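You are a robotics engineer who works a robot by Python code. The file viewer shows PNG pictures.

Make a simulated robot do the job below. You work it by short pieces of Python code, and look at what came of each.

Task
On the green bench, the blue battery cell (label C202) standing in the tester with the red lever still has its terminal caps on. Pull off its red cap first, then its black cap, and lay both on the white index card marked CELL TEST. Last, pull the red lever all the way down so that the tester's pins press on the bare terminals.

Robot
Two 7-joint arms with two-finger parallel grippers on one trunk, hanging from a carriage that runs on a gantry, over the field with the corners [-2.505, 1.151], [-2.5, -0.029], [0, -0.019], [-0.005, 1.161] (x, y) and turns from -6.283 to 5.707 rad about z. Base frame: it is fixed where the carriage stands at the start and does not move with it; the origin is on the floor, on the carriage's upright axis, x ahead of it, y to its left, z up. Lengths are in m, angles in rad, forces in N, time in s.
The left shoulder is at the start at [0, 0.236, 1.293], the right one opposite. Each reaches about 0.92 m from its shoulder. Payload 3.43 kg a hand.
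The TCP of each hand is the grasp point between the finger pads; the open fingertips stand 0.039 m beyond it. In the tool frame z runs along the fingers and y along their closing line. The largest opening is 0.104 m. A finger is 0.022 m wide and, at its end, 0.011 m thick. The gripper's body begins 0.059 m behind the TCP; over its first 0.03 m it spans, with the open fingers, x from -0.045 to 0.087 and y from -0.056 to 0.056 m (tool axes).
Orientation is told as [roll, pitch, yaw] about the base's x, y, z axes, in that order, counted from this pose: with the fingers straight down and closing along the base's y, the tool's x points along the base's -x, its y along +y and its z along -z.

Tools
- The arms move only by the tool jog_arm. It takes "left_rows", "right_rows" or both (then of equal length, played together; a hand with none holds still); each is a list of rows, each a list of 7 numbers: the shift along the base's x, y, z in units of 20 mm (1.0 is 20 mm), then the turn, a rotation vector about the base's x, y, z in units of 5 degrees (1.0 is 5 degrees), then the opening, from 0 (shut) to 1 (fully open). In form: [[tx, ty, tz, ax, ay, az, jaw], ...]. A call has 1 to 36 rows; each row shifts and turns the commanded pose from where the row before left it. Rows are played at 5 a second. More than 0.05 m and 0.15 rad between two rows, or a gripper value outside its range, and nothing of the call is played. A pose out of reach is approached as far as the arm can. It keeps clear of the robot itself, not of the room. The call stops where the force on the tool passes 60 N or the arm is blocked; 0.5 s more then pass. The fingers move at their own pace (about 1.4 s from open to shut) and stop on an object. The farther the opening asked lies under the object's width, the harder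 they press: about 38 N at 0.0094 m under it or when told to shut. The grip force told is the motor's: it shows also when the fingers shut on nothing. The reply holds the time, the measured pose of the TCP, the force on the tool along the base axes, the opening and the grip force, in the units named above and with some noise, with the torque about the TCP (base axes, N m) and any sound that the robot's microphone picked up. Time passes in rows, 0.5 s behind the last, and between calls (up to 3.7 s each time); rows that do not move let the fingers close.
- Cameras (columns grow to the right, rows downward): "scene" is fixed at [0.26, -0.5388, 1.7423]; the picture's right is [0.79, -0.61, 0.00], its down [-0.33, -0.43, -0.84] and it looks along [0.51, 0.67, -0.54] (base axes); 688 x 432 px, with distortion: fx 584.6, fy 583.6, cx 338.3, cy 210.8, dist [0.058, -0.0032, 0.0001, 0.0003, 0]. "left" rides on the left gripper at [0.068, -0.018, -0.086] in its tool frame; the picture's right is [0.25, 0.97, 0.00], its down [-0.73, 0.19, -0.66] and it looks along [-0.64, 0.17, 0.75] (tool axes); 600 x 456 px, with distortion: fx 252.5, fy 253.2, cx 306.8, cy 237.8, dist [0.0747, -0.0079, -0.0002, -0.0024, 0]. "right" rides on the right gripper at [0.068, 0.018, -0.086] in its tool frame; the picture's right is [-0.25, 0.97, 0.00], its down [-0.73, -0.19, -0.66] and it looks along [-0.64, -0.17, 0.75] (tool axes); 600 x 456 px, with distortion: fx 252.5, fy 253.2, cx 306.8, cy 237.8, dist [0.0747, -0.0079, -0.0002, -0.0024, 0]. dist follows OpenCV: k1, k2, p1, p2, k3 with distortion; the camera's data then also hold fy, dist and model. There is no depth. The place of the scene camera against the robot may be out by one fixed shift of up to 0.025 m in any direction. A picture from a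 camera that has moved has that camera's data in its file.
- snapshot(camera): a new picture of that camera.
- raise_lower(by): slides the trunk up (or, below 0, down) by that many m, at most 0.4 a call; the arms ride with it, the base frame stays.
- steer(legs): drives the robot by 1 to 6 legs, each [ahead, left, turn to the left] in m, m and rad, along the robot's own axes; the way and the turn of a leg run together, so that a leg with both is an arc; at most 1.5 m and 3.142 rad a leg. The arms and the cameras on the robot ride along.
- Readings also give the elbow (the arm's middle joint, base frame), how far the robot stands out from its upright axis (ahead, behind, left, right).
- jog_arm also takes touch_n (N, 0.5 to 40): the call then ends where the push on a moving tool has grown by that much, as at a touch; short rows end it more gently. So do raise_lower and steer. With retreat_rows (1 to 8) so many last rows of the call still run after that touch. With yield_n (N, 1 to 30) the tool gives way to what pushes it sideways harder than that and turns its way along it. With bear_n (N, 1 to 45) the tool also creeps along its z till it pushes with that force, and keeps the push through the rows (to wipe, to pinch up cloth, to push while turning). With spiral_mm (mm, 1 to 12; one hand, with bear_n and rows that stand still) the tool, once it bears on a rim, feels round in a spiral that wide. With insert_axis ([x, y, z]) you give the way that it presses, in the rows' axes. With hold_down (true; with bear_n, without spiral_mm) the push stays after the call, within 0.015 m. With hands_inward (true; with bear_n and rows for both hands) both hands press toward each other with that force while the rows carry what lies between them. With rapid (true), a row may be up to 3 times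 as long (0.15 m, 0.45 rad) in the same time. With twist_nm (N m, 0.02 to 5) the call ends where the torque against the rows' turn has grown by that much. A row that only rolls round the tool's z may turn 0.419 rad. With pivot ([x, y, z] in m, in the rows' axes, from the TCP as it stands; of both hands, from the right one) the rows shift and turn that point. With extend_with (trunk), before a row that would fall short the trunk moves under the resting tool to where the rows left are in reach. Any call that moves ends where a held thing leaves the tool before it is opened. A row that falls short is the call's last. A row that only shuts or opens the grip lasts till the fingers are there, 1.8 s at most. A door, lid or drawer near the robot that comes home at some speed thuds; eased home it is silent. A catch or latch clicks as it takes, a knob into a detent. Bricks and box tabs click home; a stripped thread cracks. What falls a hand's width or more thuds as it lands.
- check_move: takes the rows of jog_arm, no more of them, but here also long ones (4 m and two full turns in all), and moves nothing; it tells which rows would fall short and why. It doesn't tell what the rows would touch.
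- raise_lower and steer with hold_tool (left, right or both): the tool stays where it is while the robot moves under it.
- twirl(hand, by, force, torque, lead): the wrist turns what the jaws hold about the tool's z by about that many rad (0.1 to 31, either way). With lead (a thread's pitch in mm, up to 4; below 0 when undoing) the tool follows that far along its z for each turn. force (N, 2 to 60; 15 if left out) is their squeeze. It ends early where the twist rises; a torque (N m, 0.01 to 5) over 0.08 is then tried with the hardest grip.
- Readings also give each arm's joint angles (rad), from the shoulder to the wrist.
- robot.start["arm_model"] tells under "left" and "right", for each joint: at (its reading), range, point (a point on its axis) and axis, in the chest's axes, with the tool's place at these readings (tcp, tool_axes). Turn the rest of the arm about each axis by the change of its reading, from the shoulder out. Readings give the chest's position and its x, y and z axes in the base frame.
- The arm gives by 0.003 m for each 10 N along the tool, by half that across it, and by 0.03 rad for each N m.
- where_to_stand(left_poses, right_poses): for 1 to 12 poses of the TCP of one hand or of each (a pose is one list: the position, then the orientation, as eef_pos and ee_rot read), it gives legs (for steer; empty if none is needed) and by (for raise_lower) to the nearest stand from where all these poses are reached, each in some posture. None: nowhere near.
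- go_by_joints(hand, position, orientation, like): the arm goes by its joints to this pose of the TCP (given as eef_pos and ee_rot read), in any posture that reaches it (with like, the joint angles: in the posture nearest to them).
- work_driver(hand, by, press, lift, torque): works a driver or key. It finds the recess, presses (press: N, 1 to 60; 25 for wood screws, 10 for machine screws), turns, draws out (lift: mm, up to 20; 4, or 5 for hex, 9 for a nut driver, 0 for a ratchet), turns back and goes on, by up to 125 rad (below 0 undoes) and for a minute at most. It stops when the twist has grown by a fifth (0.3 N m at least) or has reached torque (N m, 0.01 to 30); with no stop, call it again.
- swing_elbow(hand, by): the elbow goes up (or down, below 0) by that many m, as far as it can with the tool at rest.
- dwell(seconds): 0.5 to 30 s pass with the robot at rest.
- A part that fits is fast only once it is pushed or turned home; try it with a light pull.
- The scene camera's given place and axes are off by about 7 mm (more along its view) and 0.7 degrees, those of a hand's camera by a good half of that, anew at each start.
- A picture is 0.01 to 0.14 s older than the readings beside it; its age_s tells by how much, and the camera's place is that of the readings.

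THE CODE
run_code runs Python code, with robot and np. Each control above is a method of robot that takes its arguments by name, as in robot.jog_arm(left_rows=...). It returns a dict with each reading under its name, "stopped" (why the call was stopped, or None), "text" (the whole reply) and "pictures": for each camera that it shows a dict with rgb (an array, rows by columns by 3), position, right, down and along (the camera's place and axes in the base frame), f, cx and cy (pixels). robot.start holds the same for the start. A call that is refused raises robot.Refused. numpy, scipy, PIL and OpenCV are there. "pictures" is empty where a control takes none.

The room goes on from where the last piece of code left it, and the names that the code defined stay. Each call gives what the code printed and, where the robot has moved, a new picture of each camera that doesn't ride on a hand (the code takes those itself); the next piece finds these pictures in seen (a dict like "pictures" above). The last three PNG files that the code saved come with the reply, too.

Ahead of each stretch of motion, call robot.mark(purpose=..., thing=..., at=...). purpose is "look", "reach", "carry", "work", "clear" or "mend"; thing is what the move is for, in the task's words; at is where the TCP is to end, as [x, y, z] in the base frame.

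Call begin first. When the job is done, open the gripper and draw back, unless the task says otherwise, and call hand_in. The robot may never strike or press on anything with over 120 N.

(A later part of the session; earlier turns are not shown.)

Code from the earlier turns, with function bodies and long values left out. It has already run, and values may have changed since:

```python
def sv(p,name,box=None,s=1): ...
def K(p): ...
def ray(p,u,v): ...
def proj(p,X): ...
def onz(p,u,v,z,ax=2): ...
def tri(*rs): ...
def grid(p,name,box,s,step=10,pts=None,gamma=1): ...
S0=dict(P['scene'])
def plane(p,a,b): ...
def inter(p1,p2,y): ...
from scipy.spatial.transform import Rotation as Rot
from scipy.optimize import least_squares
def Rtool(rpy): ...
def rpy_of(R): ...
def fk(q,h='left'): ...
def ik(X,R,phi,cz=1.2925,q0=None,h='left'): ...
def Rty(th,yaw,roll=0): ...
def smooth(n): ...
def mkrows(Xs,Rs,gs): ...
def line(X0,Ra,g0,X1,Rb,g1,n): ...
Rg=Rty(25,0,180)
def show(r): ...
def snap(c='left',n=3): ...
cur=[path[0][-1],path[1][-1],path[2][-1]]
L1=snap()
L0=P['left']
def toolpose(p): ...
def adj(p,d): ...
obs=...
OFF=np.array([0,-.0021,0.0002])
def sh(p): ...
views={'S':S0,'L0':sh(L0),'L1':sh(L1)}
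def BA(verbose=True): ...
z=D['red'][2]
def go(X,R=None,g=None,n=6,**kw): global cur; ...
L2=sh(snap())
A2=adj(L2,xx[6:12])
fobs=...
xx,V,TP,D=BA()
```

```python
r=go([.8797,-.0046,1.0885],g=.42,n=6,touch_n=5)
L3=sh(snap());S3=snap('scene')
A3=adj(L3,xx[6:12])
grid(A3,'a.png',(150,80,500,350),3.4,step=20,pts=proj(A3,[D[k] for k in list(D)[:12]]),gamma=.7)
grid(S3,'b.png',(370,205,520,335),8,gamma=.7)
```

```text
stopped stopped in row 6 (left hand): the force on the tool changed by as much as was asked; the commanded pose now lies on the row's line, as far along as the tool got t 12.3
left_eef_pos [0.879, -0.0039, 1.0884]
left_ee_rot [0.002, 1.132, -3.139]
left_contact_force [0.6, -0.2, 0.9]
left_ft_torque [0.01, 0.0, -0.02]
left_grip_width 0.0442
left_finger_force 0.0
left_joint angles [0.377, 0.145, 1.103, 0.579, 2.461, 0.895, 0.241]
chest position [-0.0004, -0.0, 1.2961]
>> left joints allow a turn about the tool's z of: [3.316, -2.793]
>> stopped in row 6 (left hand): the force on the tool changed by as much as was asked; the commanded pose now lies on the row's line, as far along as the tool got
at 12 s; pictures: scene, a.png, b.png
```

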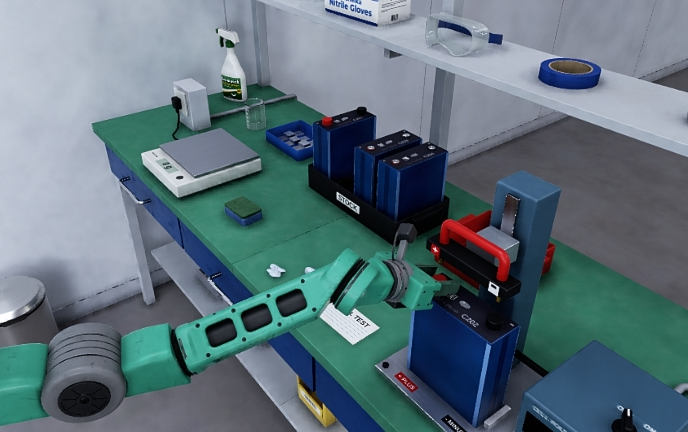

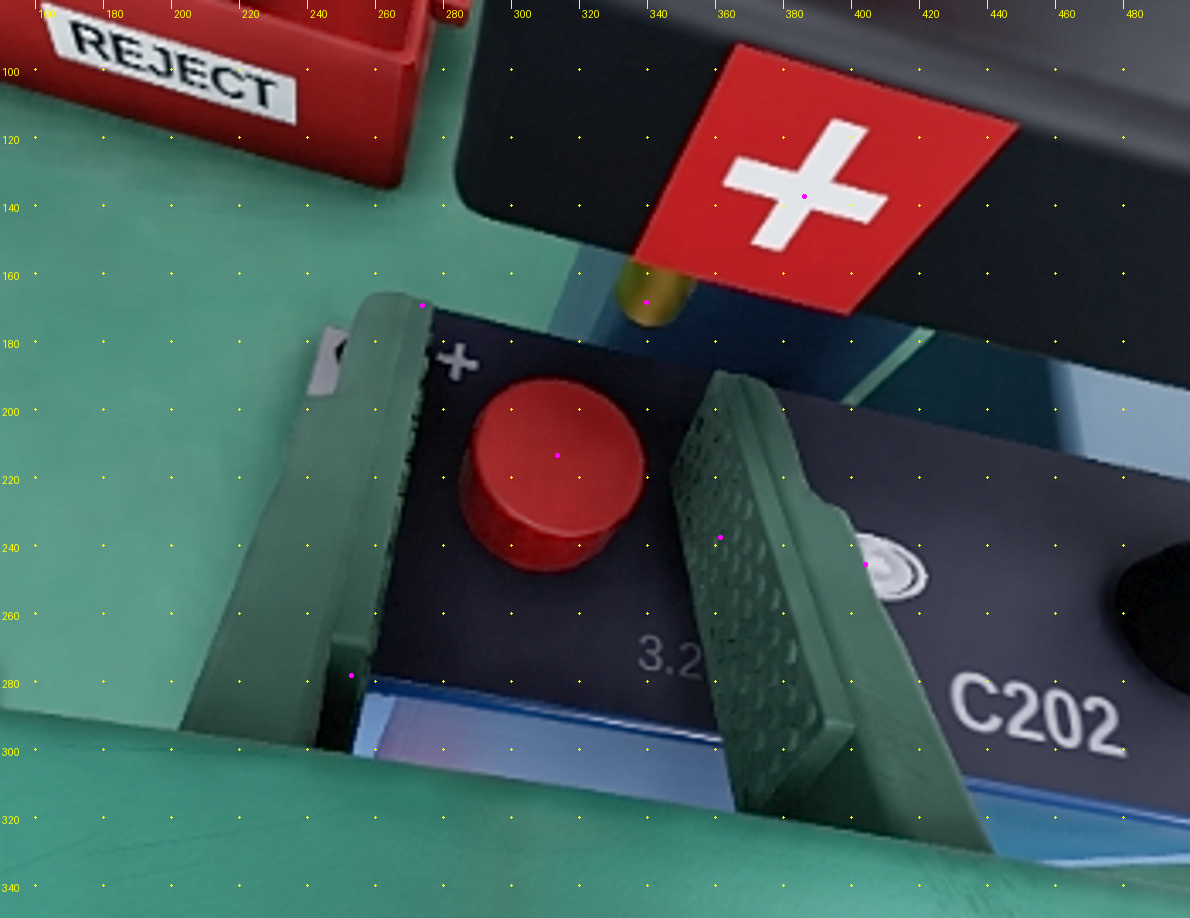

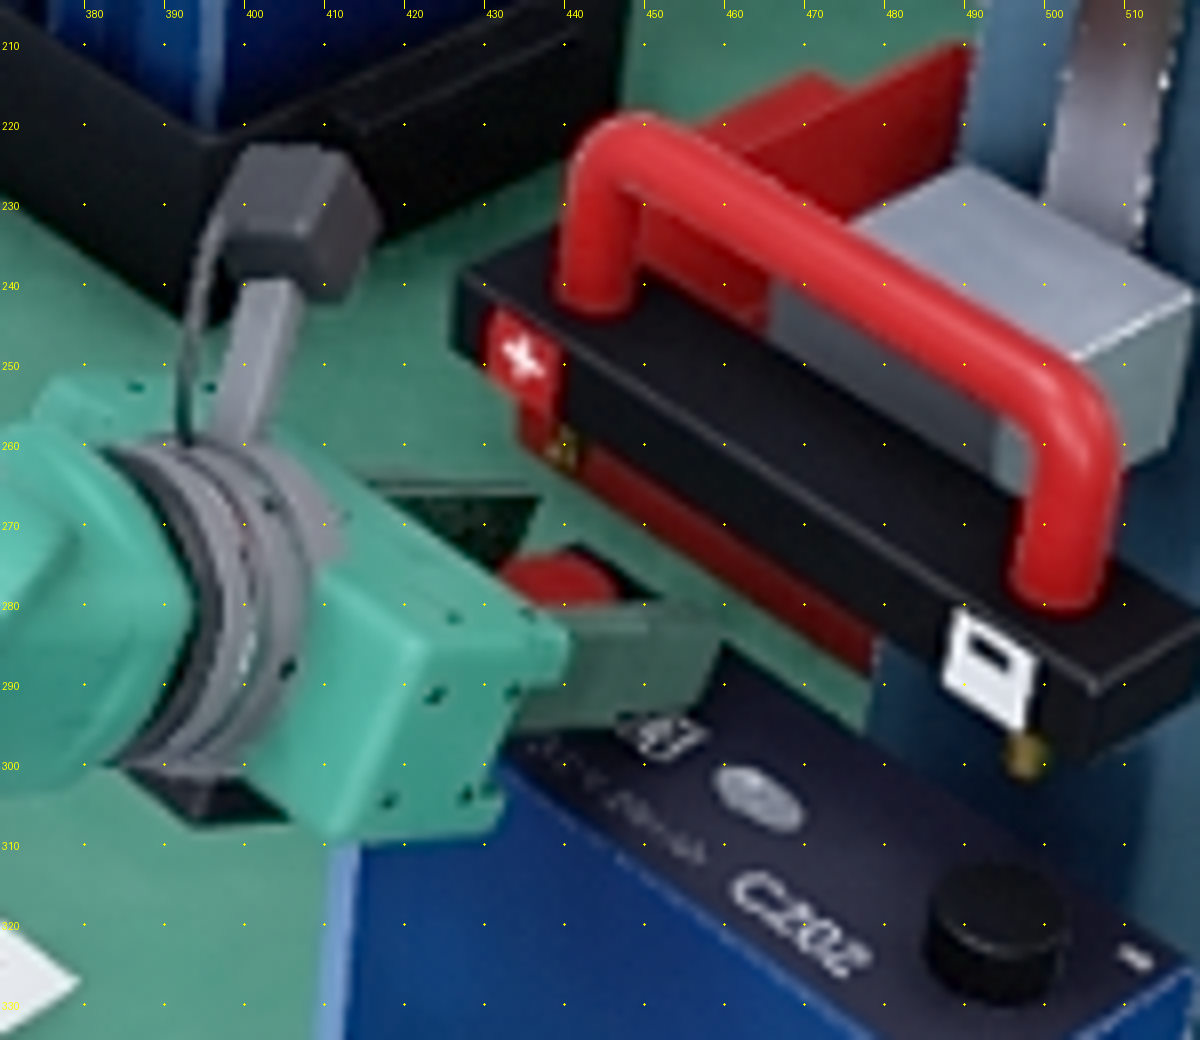

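```python
robot.mark(purpose='work',thing='red cap',at=[0.879,-0.004,1.110])
r=robot.jog_arm(left_rows=[[0,0,0,0,0,0,.16]]);show(r);cur[2]=.16
if .02<r['left_grip_width']<.032:
    r=go(cur[0]+[0,0,.021],n=7,touch_n=35)
L4=sh(snap());S4=snap('scene')
A4=adj(L4,xx[6:12])
grid(A4,'a.png',(150,80,500,350),3.4,step=20,pts=proj(A4,[D[k] for k in list(D)[:12]]),gamma=.7)
grid(S4,'b.png',(370,205,520,335),8,gamma=.7)
```

```text
stopped None t 13.5
left_eef_pos [0.879, -0.0037, 1.0881]
left_ee_rot [0.0, 1.133, -3.137]
left_contact_force [0.6, -0.5, 1.0]
left_ft_torque [-0.02, -0.01, -0.01]
left_grip_width 0.0268
left_finger_force 35.3
left_joint angles [0.377, 0.145, 1.103, 0.579, 2.463, 0.895, 0.241]
chest position [-0.0005, -0.0, 1.2961]
>> left_mean force: [0.01, 0.07, 0.2]
>> right_mean force: [0.02, 0.06, -0.06]
>> left joints allow a turn about the tool's z of: [3.316, -2.793]
stopped None t 15.3
left_eef_pos [0.8793, -0.0045, 1.109]
left_ee_rot [0.0, 1.133, -3.137]
left_contact_force [0.0, 0.1, 0.7]
left_ft_torque [-0.02, 0.03, -0.01]
left_grip_width 0.0268
left_finger_force 35.6
left_joint angles [0.375, 0.159, 1.126, 0.579, 2.466, 0.935, 0.208]
chest position [-0.0005, -0.0, 1.2961]
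>> left joints allow a turn about the tool's z of: [3.316, -2.793]
>> heard: pop
at 15 s; pictures: scene, a.png, b.png
```

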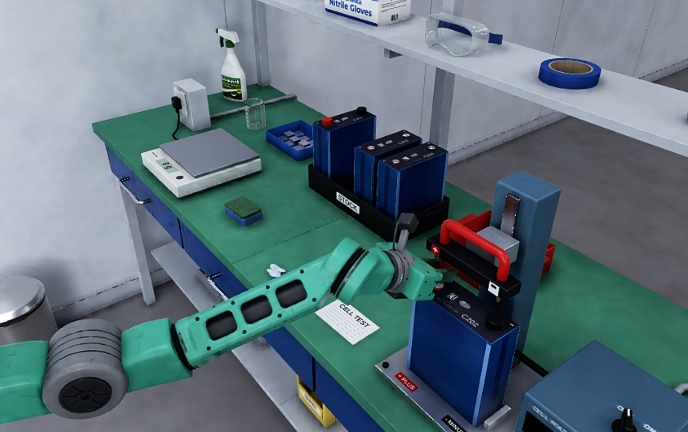

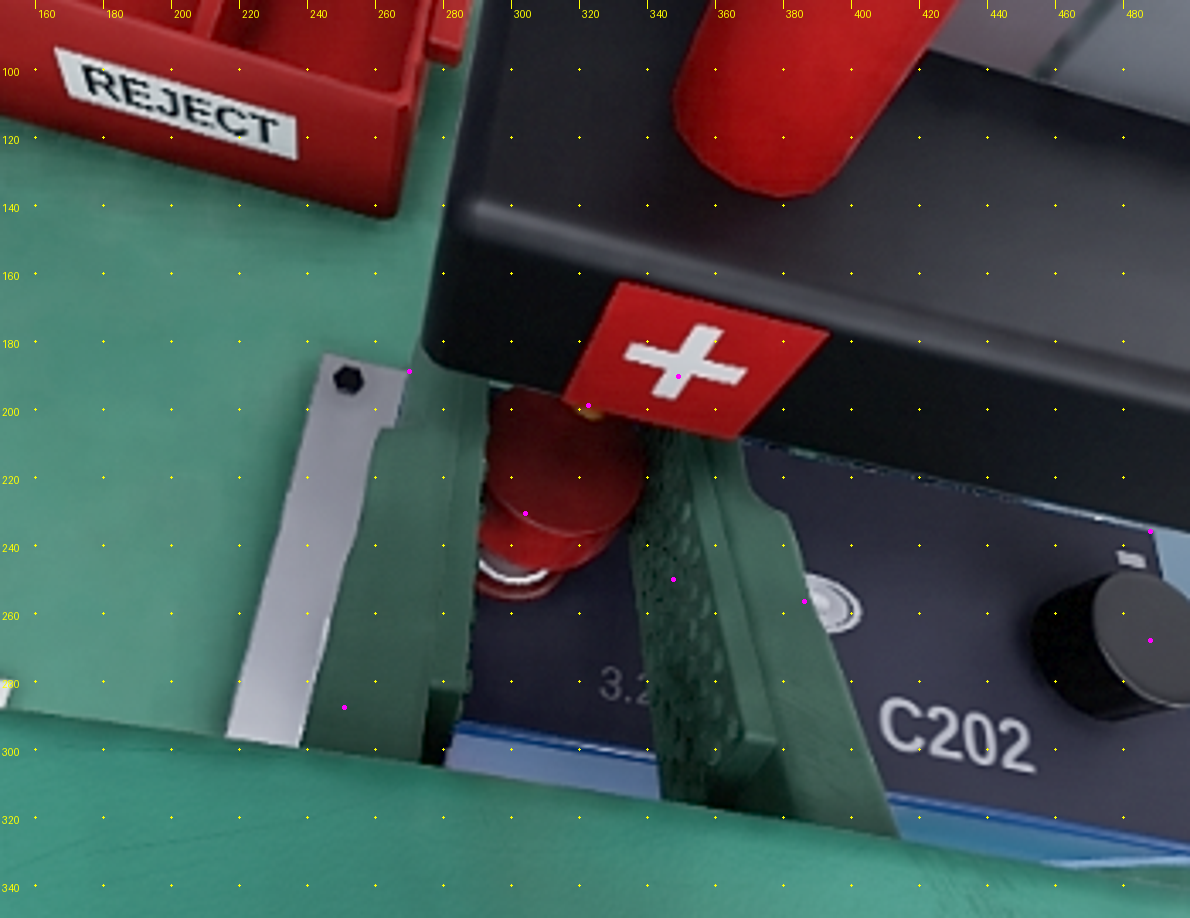

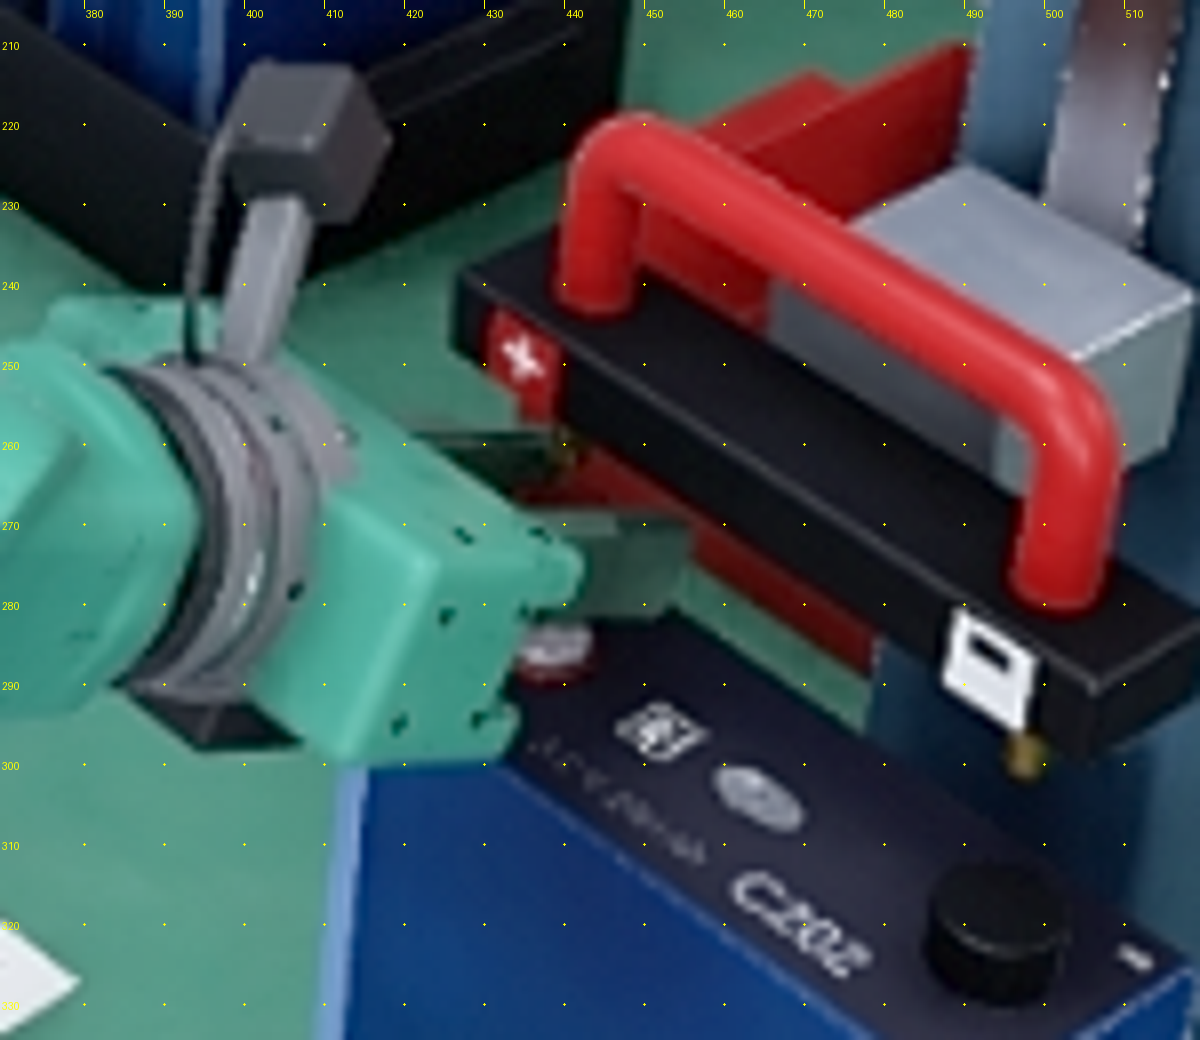

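```python
from math import comb
def bez(Ps,Ra,Rb,n,g0,g1,r0=0,r1=1):
    Ps=np.array(Ps,float);m=len(Ps)-1
    t=np.linspace(0,1,400);C=sum(np.outer(comb(m,i)*t**i*(1-t)**(m-i),Ps[i]) for i in range(m+1))
    a=np.r_[0,np.cumsum(np.linalg.norm(np.diff(C,axis=0),axis=1))];a/=a[-1]
    s=smooth(n);Xs=np.array([np.interp(s,a,C[:,k]) for k in range(3)]).T
    w=Rot.from_matrix(Rb@Ra.T).as_rotvec();k=np.clip((s-r0)/(r1-r0),0,1)
    return list(Xs),[Rot.from_rotvec(w*j).as_matrix()@Ra for j in k],[g0+(g1-g0)*j for j in k]
capT=Rg.T@(np.array([.8907,-.0046,1.0637])-[.879,-.0044,1.0883]);print(capT)
qn=np.array(r['left_joint angles'])
for yaw in (0,10,20):
    Rp=Rty(25,yaw,180);Xp=np.array([.8485,.232,.851])-Rp@capT
    path=bez([cur[0],cur[0]+[-.07,0,0],[.80,.18,1.12],Xp+[0,0,.14],Xp+[0,0,.016]],cur[1],Rp,16,.16,.16,.1,.95)
    print(yaw,Xp,robot.check_move(left_rows=mkrows(*path))['text'])
    q=qn
    for X,R in list(zip(*path[:2]))[::2]:
        q,e=ik(X,R,-.709,1.296,q0=q);print(X,q,round(e,4))
```

```text
[-0.0174  0.0002  0.021 ]
0 [0.8368 0.2322 0.8756] left hand would fall short: row 10, 11, 13 (row 10: joint 3, 5 at its end (1 is at the shoulder); short by 0.026 m and 0.017 rad; another posture of the arm reaches the last pose; with extend_with the robot looks for a place from which the rows are in reach)
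[ 0.879  -0.0039  1.1094] [0.3771 0.1549 1.1302 0.5814 2.4709 0.9361 0.2021] 0.0
[0.8628 0.0002 1.1095] [0.3745 0.0644 1.1842 0.6388 2.4689 0.9601 0.1863] 0.0
[0.8355 0.0341 1.108 ] [ 0.42   -0.1278  1.2805  0.7706  2.5264  0.9802  0.1081] 0.0
[0.8208 0.0937 1.0959] [ 0.5302 -0.2795  1.3265  0.876   2.6669  0.944  -0.0162] 0.0
[0.8196 0.1578 1.064 ] [ 0.6638 -0.3346  1.2949  0.9054  2.8563  0.8544 -0.1585] 0.0
[0.8268 0.2051 1.0108] [ 0.7378  0.3622 -0.2101  1.8249  2.8623  0.996  -0.2684] 0.0122
[0.8339 0.2265 0.9524] [ 0.7514  0.3555 -0.2279  1.6993  2.8623  0.8233 -0.1839] 0.0263
[0.8366 0.2318 0.9085] [ 0.7513  0.3507 -0.2281  1.5839  2.8623  0.6771 -0.1044] 0.0311
[0.8368 0.2322 0.8916] [ 0.7503  0.3504 -0.2279  1.5366  2.8623  0.619  -0.0719] 0.0319
10 [0.8369 0.2302 0.8756] every row is in reach
[ 0.879  -0.0039  1.1094] [0.3771 0.1549 1.1302 0.5814 2.4709 0.9361 0.2021] 0.0
[0.8629 0.0001 1.1095] [0.3745 0.0647 1.1841 0.6387 2.4689 0.96   0.1864] 0.0
[0.8356 0.0339 1.108 ] [ 0.4154 -0.1236  1.2782  0.7682  2.5063  0.986   0.1256] 0.0
[0.8208 0.0933 1.0959] [ 0.5118 -0.2697  1.3224  0.8691  2.5864  0.9609  0.0574] 0.0
[0.8196 0.1571 1.0639] [ 0.6287 -0.328   1.2972  0.8936  2.6957  0.8696  0.0026] 0.0
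[0.8269 0.2038 1.0106] [ 0.712  -0.2976  1.2056  0.8414  2.772   0.7272  0.0095] 0.0
[0.834  0.2247 0.9523] [ 0.7418 -0.2261  1.0826  0.7664  2.7656  0.5824  0.1022] 0.0
[0.8367 0.2298 0.9084] [ 0.7435 -0.1607  0.972   0.7178  2.7014  0.4829  0.229 ] 0.0
[0.8369 0.2302 0.8916] [ 0.7442 -0.1368  0.933   0.6953  2.6848  0.4412  0.2696] 0.0
20 [0.8374 0.2282 0.8756] every row is in reach
[ 0.879  -0.0039  1.1094] [0.3771 0.1549 1.1302 0.5814 2.4709 0.9361 0.2021] 0.0
[0.8629 0.0001 1.1095] [0.3745 0.065  1.1839 0.6385 2.4688 0.96   0.1865] 0.0
[0.8356 0.0338 1.108 ] [ 0.4109 -0.1192  1.2757  0.7657  2.4864  0.9921  0.1427] 0.0
[0.8209 0.0929 1.0959] [ 0.4939 -0.2563  1.3153  0.8616  2.5077  0.9827  0.1261] 0.0
[0.8198 0.1563 1.0638] [ 0.5945 -0.3073  1.2853  0.8838  2.5392  0.9064  0.1469] 0.0
[0.8273 0.2025 1.0104] [ 0.6621 -0.2676  1.1818  0.8357  2.5154  0.7867  0.2561] 0.0
[0.8345 0.2229 0.9521] [ 0.6794 -0.1797  1.0326  0.7749  2.4007  0.6862  0.4532] 0.0
[0.8372 0.2278 0.9083] [ 0.6736 -0.0987  0.8974  0.7385  2.267   0.6349  0.6413] 0.0
[0.8374 0.2282 0.8916] [ 0.6743 -0.073   0.8503  0.7242  2.2359  0.6032  0.6957] 0.0
at 15 s; pictures: scene
```

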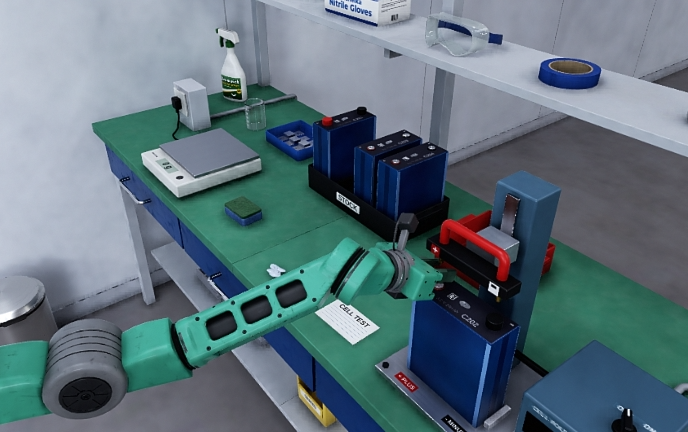

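```python
def run(path,**kw):
    global cur
    r=robot.jog_arm(left_rows=mkrows(*path),**kw);show(r)
    cur=[np.array(path[0][-1]),path[1][-1],path[2][-1]]
    if r['stopped']: cur=[np.array(r['left_eef_pos']),Rtool(r['left_ee_rot']),path[2][-1]]
    return r
Rp=Rty(25,15,180);Xp=np.array([.8485,.232,.851])-Rp@capT
path=bez([cur[0],cur[0]+[-.07,0,0],[.80,.18,1.12],Xp+[0,0,.14],Xp+[0,0,.012]],cur[1],Rp,16,.16,.16,.1,.9)
c=robot.check_move(left_rows=mkrows(*path))['text'];print(c)
assert 'every row' in c
robot.mark(purpose='carry',thing='red cap',at=[float(v) for v in Xp])
r=run(path)
if not r['stopped']:
    r=robot.jog_arm(left_rows=[[0,0,-.1,0,0,0,.16]]*10,touch_n=2.5);show(r)
    cur[0]=np.array(r['left_eef_pos'])
L5=sh(snap());S5=snap('scene')
A5=adj(L5,xx[6:12])
grid(A5,'a.png',(0,0,600,456),2,step=20,pts=proj(A5,[D[k] for k in ('c1','c2','c3','c4')]),gamma=.9)
grid(S5,'b.png',(250,240,400,370),8,gamma=.8)
```

```text
every row is in reach
stopped None t 18.7
left_eef_pos [0.838, 0.2302, 0.8873]
left_ee_rot [-0.012, 1.139, -2.89]
left_contact_force [-0.5, 0.0, 0.8]
left_ft_torque [-0.01, 0.0, 0.02]
left_grip_width 0.0268
left_finger_force 35.2
left_joint angles [0.709, -0.093, 0.864, 0.714, 2.407, 0.497, 0.546]
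chest position [-0.0002, 0.0008, 1.2965]
>> left joints allow a turn about the tool's z of: [4.014, -2.618]
stopped stopped in row 10 (left hand): the force on the tool changed by as much as was asked; the commanded pose now lies on the row's line, as far along as the tool got t 21.2
left_eef_pos [0.8382, 0.2285, 0.8724]
left_ee_rot [-0.012, 1.139, -2.892]
left_contact_force [-0.4, -0.1, 0.3]
left_ft_torque [0.02, -0.01, -0.05]
left_grip_width 0.0268
left_finger_force 35.2
left_joint angles [0.707, -0.068, 0.819, 0.703, 2.375, 0.469, 0.595]
chest position [-0.0001, 0.0008, 1.2965]
>> left joints allow a turn about the tool's z of: [4.014, -2.443]
>> stopped in row 10 (left hand): the force on the tool changed by as much as was asked; the commanded pose now lies on the row's line, as far along as the tool got
at 21 s; pictures: scene, a.png, b.png
```

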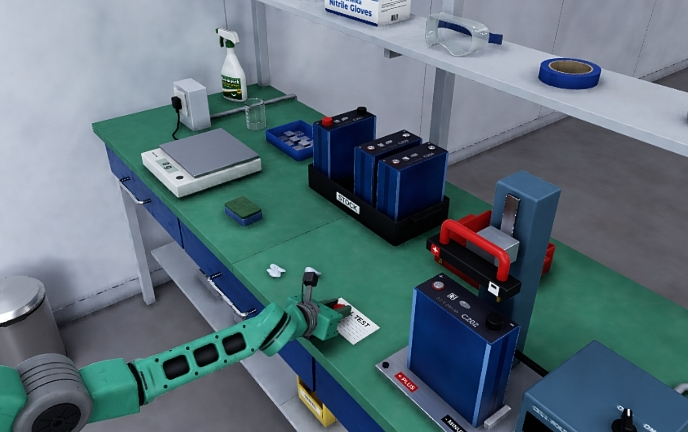

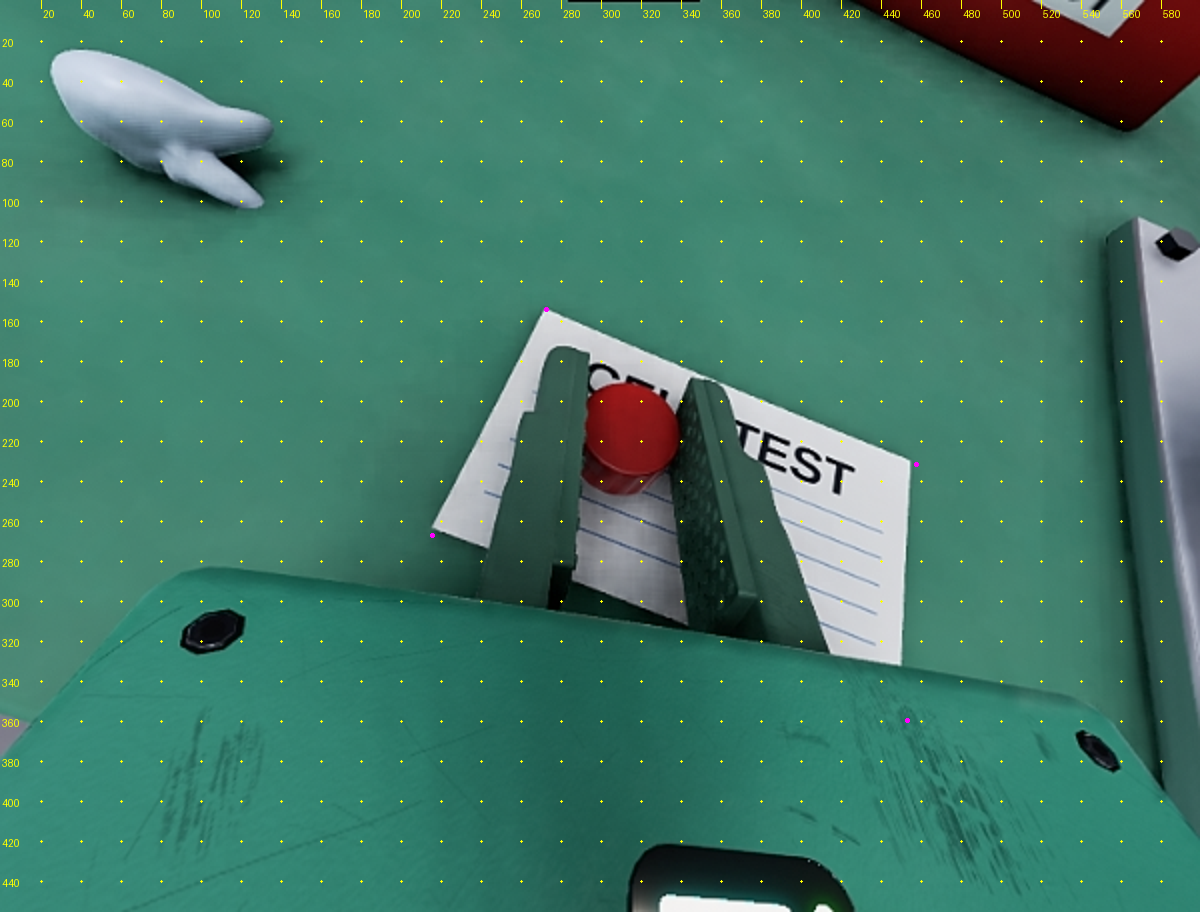

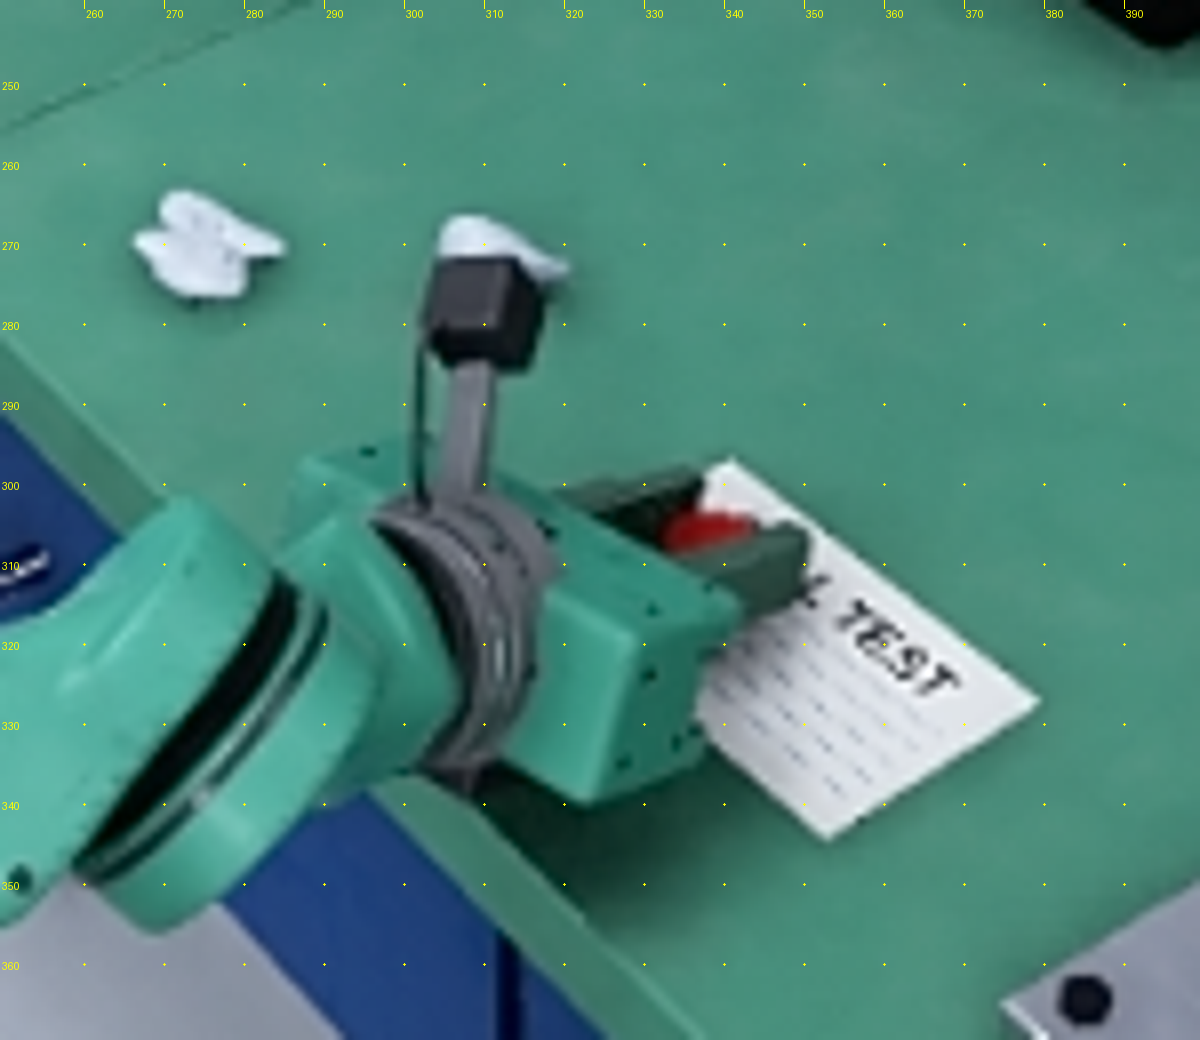

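```python
robot.mark(purpose='clear',thing='red cap',at=[float(v) for v in cur[0]+[0,0,.001]])
r=robot.jog_arm(left_rows=[[0,0,0,0,0,0,.40]]);show(r);cur[2]=.40
Xb=np.array([.8795,-.1276,1.0888])
Xpre=Xb+[-.03,0,.017]
path=bez([cur[0],cur[0]+[0,0,.15],[.78,.17,1.13],[.77,-.02,1.13],[.78,-.1276,1.135],Xpre],cur[1],Rg,20,.40,.40,.12,.8)
print(np.array(path[0]))
c=robot.check_move(left_rows=mkrows(*path))['text'];print(c)
assert 'every row' in c and r['left_grip_width']>.038
robot.mark(purpose='reach',thing='black cap',at=[float(v) for v in Xb])
r=run(path)
L6=sh(snap());S6=snap('scene')
A6=adj(L6,xx[6:12]);print(toolpose(L6))
grid(A6,'a.png',(100,60,450,330),3.4,step=10,pts=proj(A6,[D[k] for k in list(D)[:12]]),gamma=.6)
print(proj(A6,D['black']))
```

```text
stopped None t 21.9
left_eef_pos [0.8397, 0.2302, 0.8732]
left_ee_rot [-0.007, 1.141, -2.889]
left_contact_force [-0.1, 0.9, 2.6]
left_ft_torque [-0.03, -0.06, 0.04]
left_grip_width 0.0413
left_finger_force 0.1
left_joint angles [0.707, -0.068, 0.819, 0.707, 2.372, 0.469, 0.6]
chest position [0.0001, 0.001, 1.2965]
>> left_mean force: [0.17, -0.07, 1.03]
>> right_mean force: [0.02, -0.14, -0.1]
>> left joints allow a turn about the tool's z of: [4.014, -2.443]
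[[ 0.8382  0.2285  0.8724]
 [ 0.8382  0.2285  0.8763]
 [ 0.838   0.2283  0.8875]
 [ 0.8371  0.2273  0.9051]
 [ 0.8351  0.2246  0.9282]
 [ 0.8315  0.219   0.9556]
 [ 0.826   0.2089  0.9857]
 [ 0.8187  0.1927  1.0164]
 [ 0.8105  0.1695  1.0452]
 [ 0.8023  0.1399  1.0699]
 [ 0.7953  0.1054  1.0897]
 [ 0.7902  0.0682  1.1044]
 [ 0.7874  0.0302  1.1145]
 [ 0.7873 -0.0072  1.1209]
 [ 0.7902 -0.0424  1.124 ]
 [ 0.7965 -0.074   1.1242]
 [ 0.8068 -0.1001  1.1218]
 [ 0.821  -0.1177  1.1171]
 [ 0.8357 -0.1256  1.1115]
 [ 0.8459 -0.1275  1.1073]
 [ 0.8495 -0.1276  1.1058]]
every row is in reach
stopped None t 26.3
left_eef_pos [0.8511, -0.128, 1.1053]
left_ee_rot [-0.004, 1.136, 3.139]
left_contact_force [-0.5, 0.2, -0.2]
left_ft_torque [0.0, -0.02, 0.02]
left_grip_width 0.0419
left_finger_force 0.1
left_joint angles [0.162, 0.309, 0.993, 0.527, 2.208, 1.021, 0.44]
chest position [-0.0011, -0.001, 1.2973]
>> left joints allow a turn about the tool's z of: [3.491, -2.618]
(array([ 0.8508, -0.1277,  1.1061]), array([[ 0.4221, -0.0013,  0.9066],
       [-0.0017, -1.    , -0.0007],
       [ 0.9066, -0.0012, -0.4221]]))
[[310.8798 187.7817]]
at 26 s; pictures: scene, a.png
```

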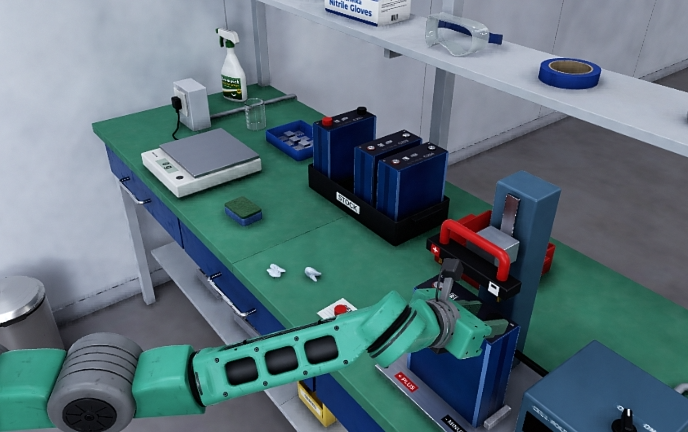

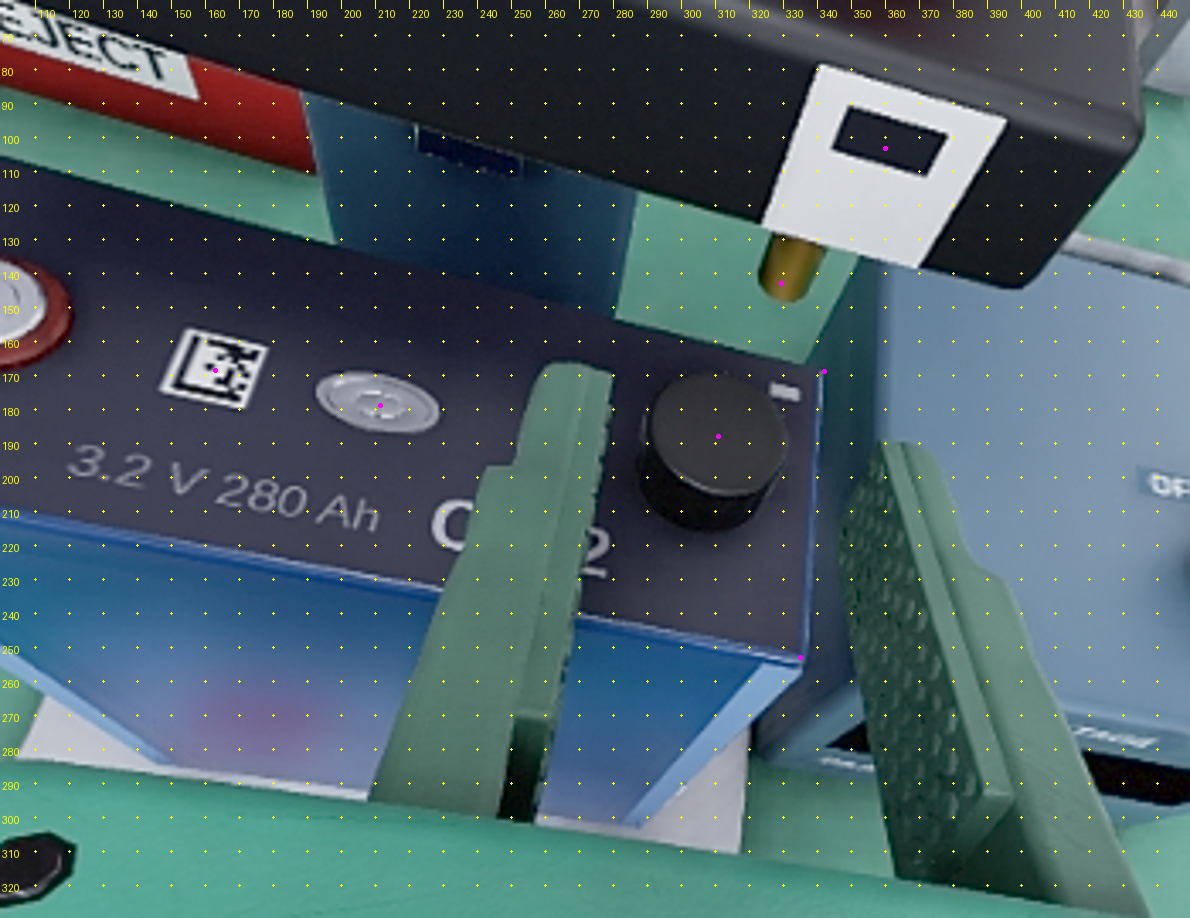

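```python
cur[0]=np.array([.851,-.1278,1.1057])
r=go([.880,-.1276,1.0893],n=6,touch_n=6)
if np.linalg.norm(np.array(r['left_eef_pos'])-[.880,-.1276,1.0893])<.003:
    robot.mark(purpose='work',thing='black cap',at=[0.88,-0.1276,1.109])
    r=robot.jog_arm(left_rows=[[0,0,0,0,0,0,.16]]);show(r);cur[2]=.16
    if .02<r['left_grip_width']<.032:
        r=go(cur[0]+[0,0,.020],n=7,touch_n=35)
L7=sh(snap());S7=snap('scene')
grid(L7,'a.png',(100,80,450,350),3.4,step=20,gamma=.6)
grid(S7,'b.png',(400,215,550,365),7,gamma=.7)
```

```text
stopped None t 28.2
left_eef_pos [0.8802, -0.1263, 1.0896]
left_ee_rot [-0.004, 1.137, 3.136]
left_contact_force [-0.7, 0.2, 0.1]
left_ft_torque [-0.03, 0.01, 0.0]
left_grip_width 0.0419
left_finger_force 0.0
left_joint angles [0.187, 0.452, 0.859, 0.447, 2.217, 0.937, 0.497]
chest position [-0.001, -0.0009, 1.2973]
>> left joints allow a turn about the tool's z of: [3.665, -2.618]
stopped None t 29.4
left_eef_pos [0.8802, -0.1264, 1.0897]
left_ee_rot [-0.004, 1.137, 3.136]
left_contact_force [0.0, 0.4, 0.3]
left_ft_torque [0.0, 0.05, -0.03]
left_grip_width 0.0273
left_finger_force 34.2
left_joint angles [0.187, 0.452, 0.859, 0.447, 2.217, 0.935, 0.497]
chest position [-0.0011, -0.0009, 1.2973]
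>> left_mean force: [0.09, 0.1, 0.22]
>> right_mean force: [0.05, -0.06, 0.22]
>> left joints allow a turn about the tool's z of: [3.665, -2.618]
>> heard: pop
stopped None t 31.1
left_eef_pos [0.88, -0.1271, 1.1107]
left_ee_rot [-0.004, 1.137, 3.136]
left_contact_force [-0.6, -0.2, -0.5]
left_ft_torque [-0.02, -0.02, -0.04]
left_grip_width 0.0273
left_finger_force 34.4
left_joint angles [0.187, 0.456, 0.888, 0.45, 2.227, 0.972, 0.456]
chest position [-0.0011, -0.0009, 1.2973]
>> left joints allow a turn about the tool's z of: [3.491, -2.618]
at 31 s; pictures: scene, a.png, b.png
```

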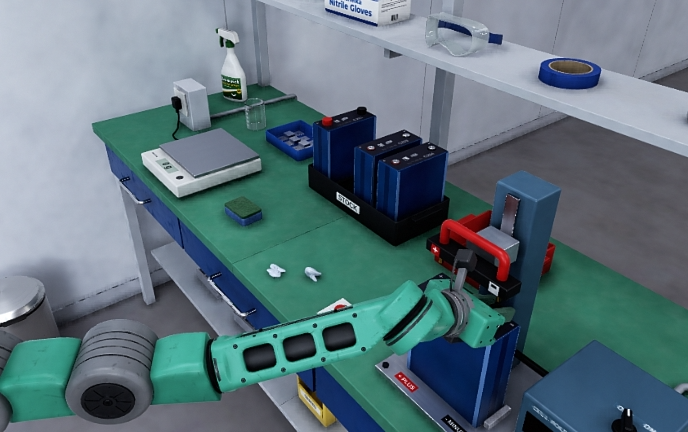

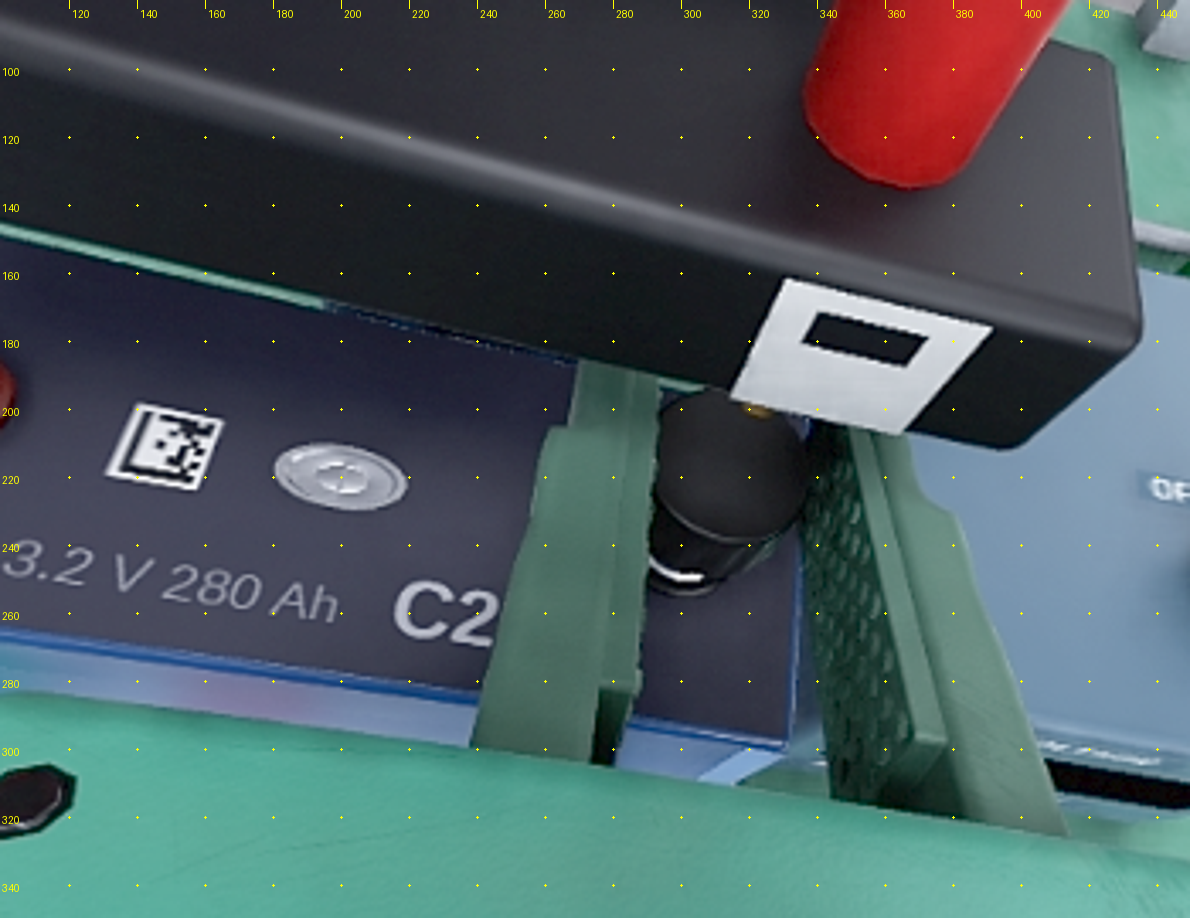

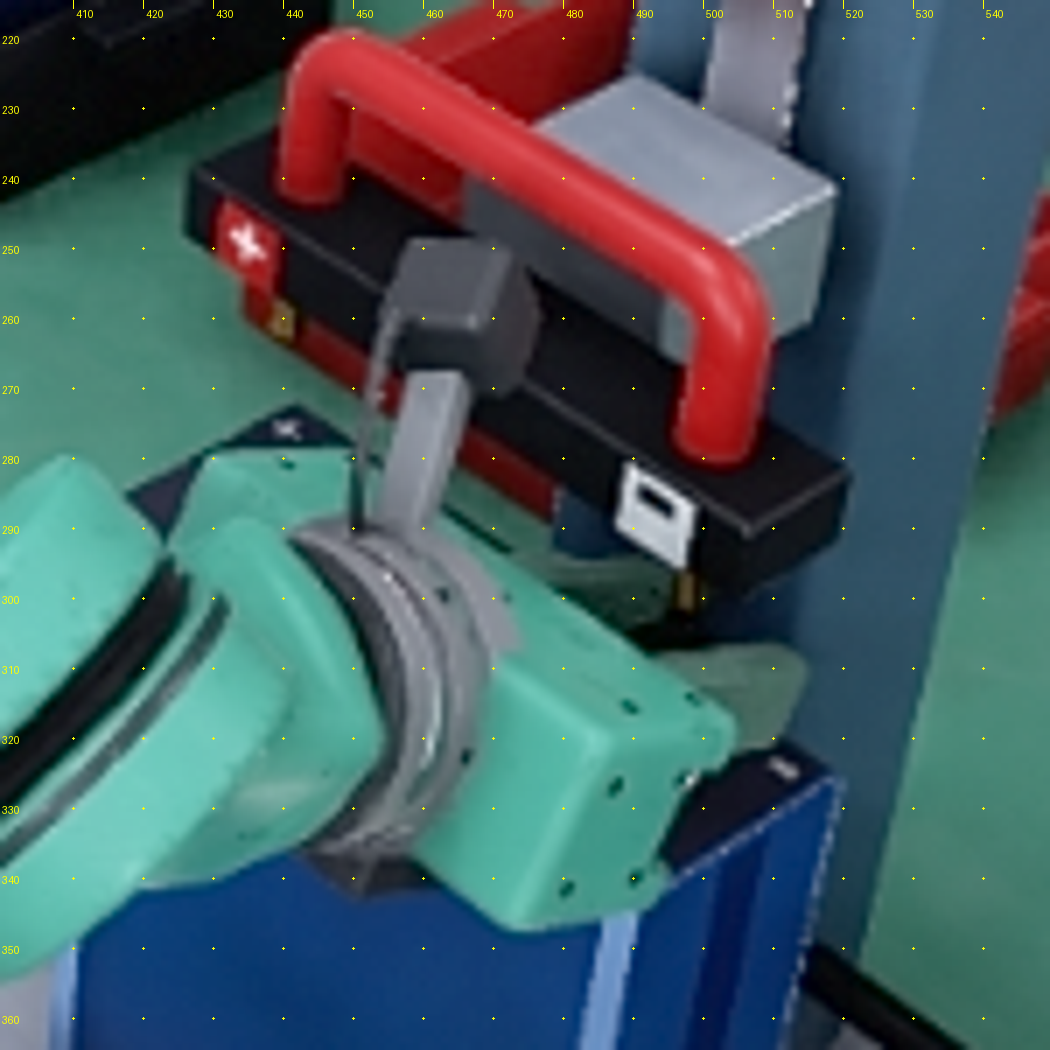

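```python
print('red on card',onz(V['S'],340.5,308,.865))
Rp2=Rty(25,10,180);Xp2=np.array([.852,.173,.849])-Rp2@capT
path=bez([cur[0],cur[0]+[-.10,0,0],[.775,-.05,1.12],[.78,.15,1.12],Xp2+[0,0,.15],Xp2+[0,0,.007]],cur[1],Rp2,20,.16,.16,.2,.85)
print(np.array(path[0]))
c=robot.check_move(left_rows=mkrows(*path))['text'];print(c)
assert 'every row' in c
robot.mark(purpose='carry',thing='black cap',at=[float(v) for v in Xp2])
r=run(path)
if not r['stopped']:
    r=robot.jog_arm(left_rows=[[0,0,-.1,0,0,0,.16]]*7,touch_n=2.5);show(r)
    cur[0]=np.array(r['left_eef_pos'])
L8=sh(snap());S8=snap('scene')
A8=adj(L8,xx[6:12])
grid(A8,'a.png',(0,0,600,456),2,step=20,pts=proj(A8,[D[k] for k in ('c1','c2','c3','c4')]),gamma=.9)
for n,uv in dict(postL=(443.5,241),postR=(501.5,277.5),bar=(475,237.5),bar2=(455,226.5),bar3=(495,249.5)).items(): print(n,onz(V['S'],*uv,.8905,0))
a=onz(V['S'],439,235,.8905,0);b=ray(V['S'],448.8,235.5);print('bar diam',np.linalg.norm(np.cross(a-b[0],b[1])))
for z in (1.18,1.19,1.20,1.21): print(z,onz(V['S'],489.5,225,z),onz(V['S'],519,241.5,z))
print(onz(V['S'],506,290,1.162),onz(V['S'],521,281.5,1.162),onz(V['S'],427,238.3,1.162))
```

```text
red on card [0.8525 0.227  0.865 ]
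[[ 0.88   -0.1276  1.1093]
 [ 0.8764 -0.1276  1.1093]
 [ 0.866  -0.1269  1.1094]
 [ 0.85   -0.1239  1.1097]
 [ 0.8305 -0.1148  1.1105]
 [ 0.8125 -0.0961  1.1114]
 [ 0.8002 -0.069   1.1114]
 [ 0.7934 -0.037   1.1096]
 [ 0.7911 -0.0022  1.1052]
 [ 0.7924  0.0334  1.0972]
 [ 0.7967  0.0683  1.0848]
 [ 0.8035  0.1004  1.067 ]
 [ 0.8119  0.1272  1.0436]
 [ 0.8206  0.1468  1.0159]
 [ 0.8281  0.1592  0.9865]
 [ 0.8337  0.166   0.958 ]
 [ 0.8374  0.1693  0.9324]
 [ 0.8394  0.1706  0.9109]
 [ 0.8402  0.1711  0.8946]
 [ 0.8404  0.1712  0.8842]
 [ 0.8404  0.1712  0.8806]]
every row is in reach
stopped None t 35.5
left_eef_pos [0.8394, 0.1733, 0.8834]
left_ee_rot [-0.001, 1.136, -2.972]
left_contact_force [-0.3, -0.2, -0.3]
left_ft_torque [0.01, 0.02, 0.02]
left_grip_width 0.0273
left_finger_force 34.6
left_joint angles [0.628, -0.084, 0.838, 0.721, 2.429, 0.48, 0.534]
chest position [-0.0005, 0.0006, 1.3005]
>> left joints allow a turn about the tool's z of: [4.014, -2.618]
stopped stopped in row 7 (left hand): the force on the tool changed by as much as was asked; the commanded pose now lies on the row's line, as far along as the tool got t 37.3
left_eef_pos [0.8398, 0.1728, 0.8744]
left_ee_rot [-0.001, 1.136, -2.972]
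left_contact_force [-0.2, -0.5, 0.7]
left_ft_torque [-0.03, -0.02, 0.02]
left_grip_width 0.0273
left_finger_force 34.2
left_joint angles [0.628, -0.068, 0.812, 0.714, 2.41, 0.464, 0.564]
chest position [-0.0005, 0.0006, 1.3004]
>> left joints allow a turn about the tool's z of: [4.014, -2.618]
>> stopped in row 7 (left hand): the force on the tool changed by as much as was asked; the commanded pose now lies on the row's line, as far along as the tool got
postL [ 0.8905 -0.0058  1.1627]
postR [ 0.8905 -0.1272  1.1637]
bar [ 0.8905 -0.0676  1.205 ]
bar2 [ 0.8905 -0.0258  1.2031]
bar3 [ 0.8905 -0.1071  1.2051]
bar diam 0.016144053214412216
1.18 [ 0.9669 -0.0358  1.18  ] [ 0.9677 -0.0959  1.18  ]
1.19 [ 0.9543 -0.0447  1.19  ] [ 0.9551 -0.1037  1.19  ]
1.2 [ 0.9418 -0.0536  1.2   ] [ 0.9425 -0.1116  1.2   ]
1.21 [ 0.9292 -0.0626  1.21  ] [ 0.93   -0.1194  1.21  ]
[ 0.8745 -0.1491  1.162 ] [ 0.9084 -0.1499  1.162 ] [0.8747 0.017  1.162 ]
at 37 s; pictures: scene, a.png
```

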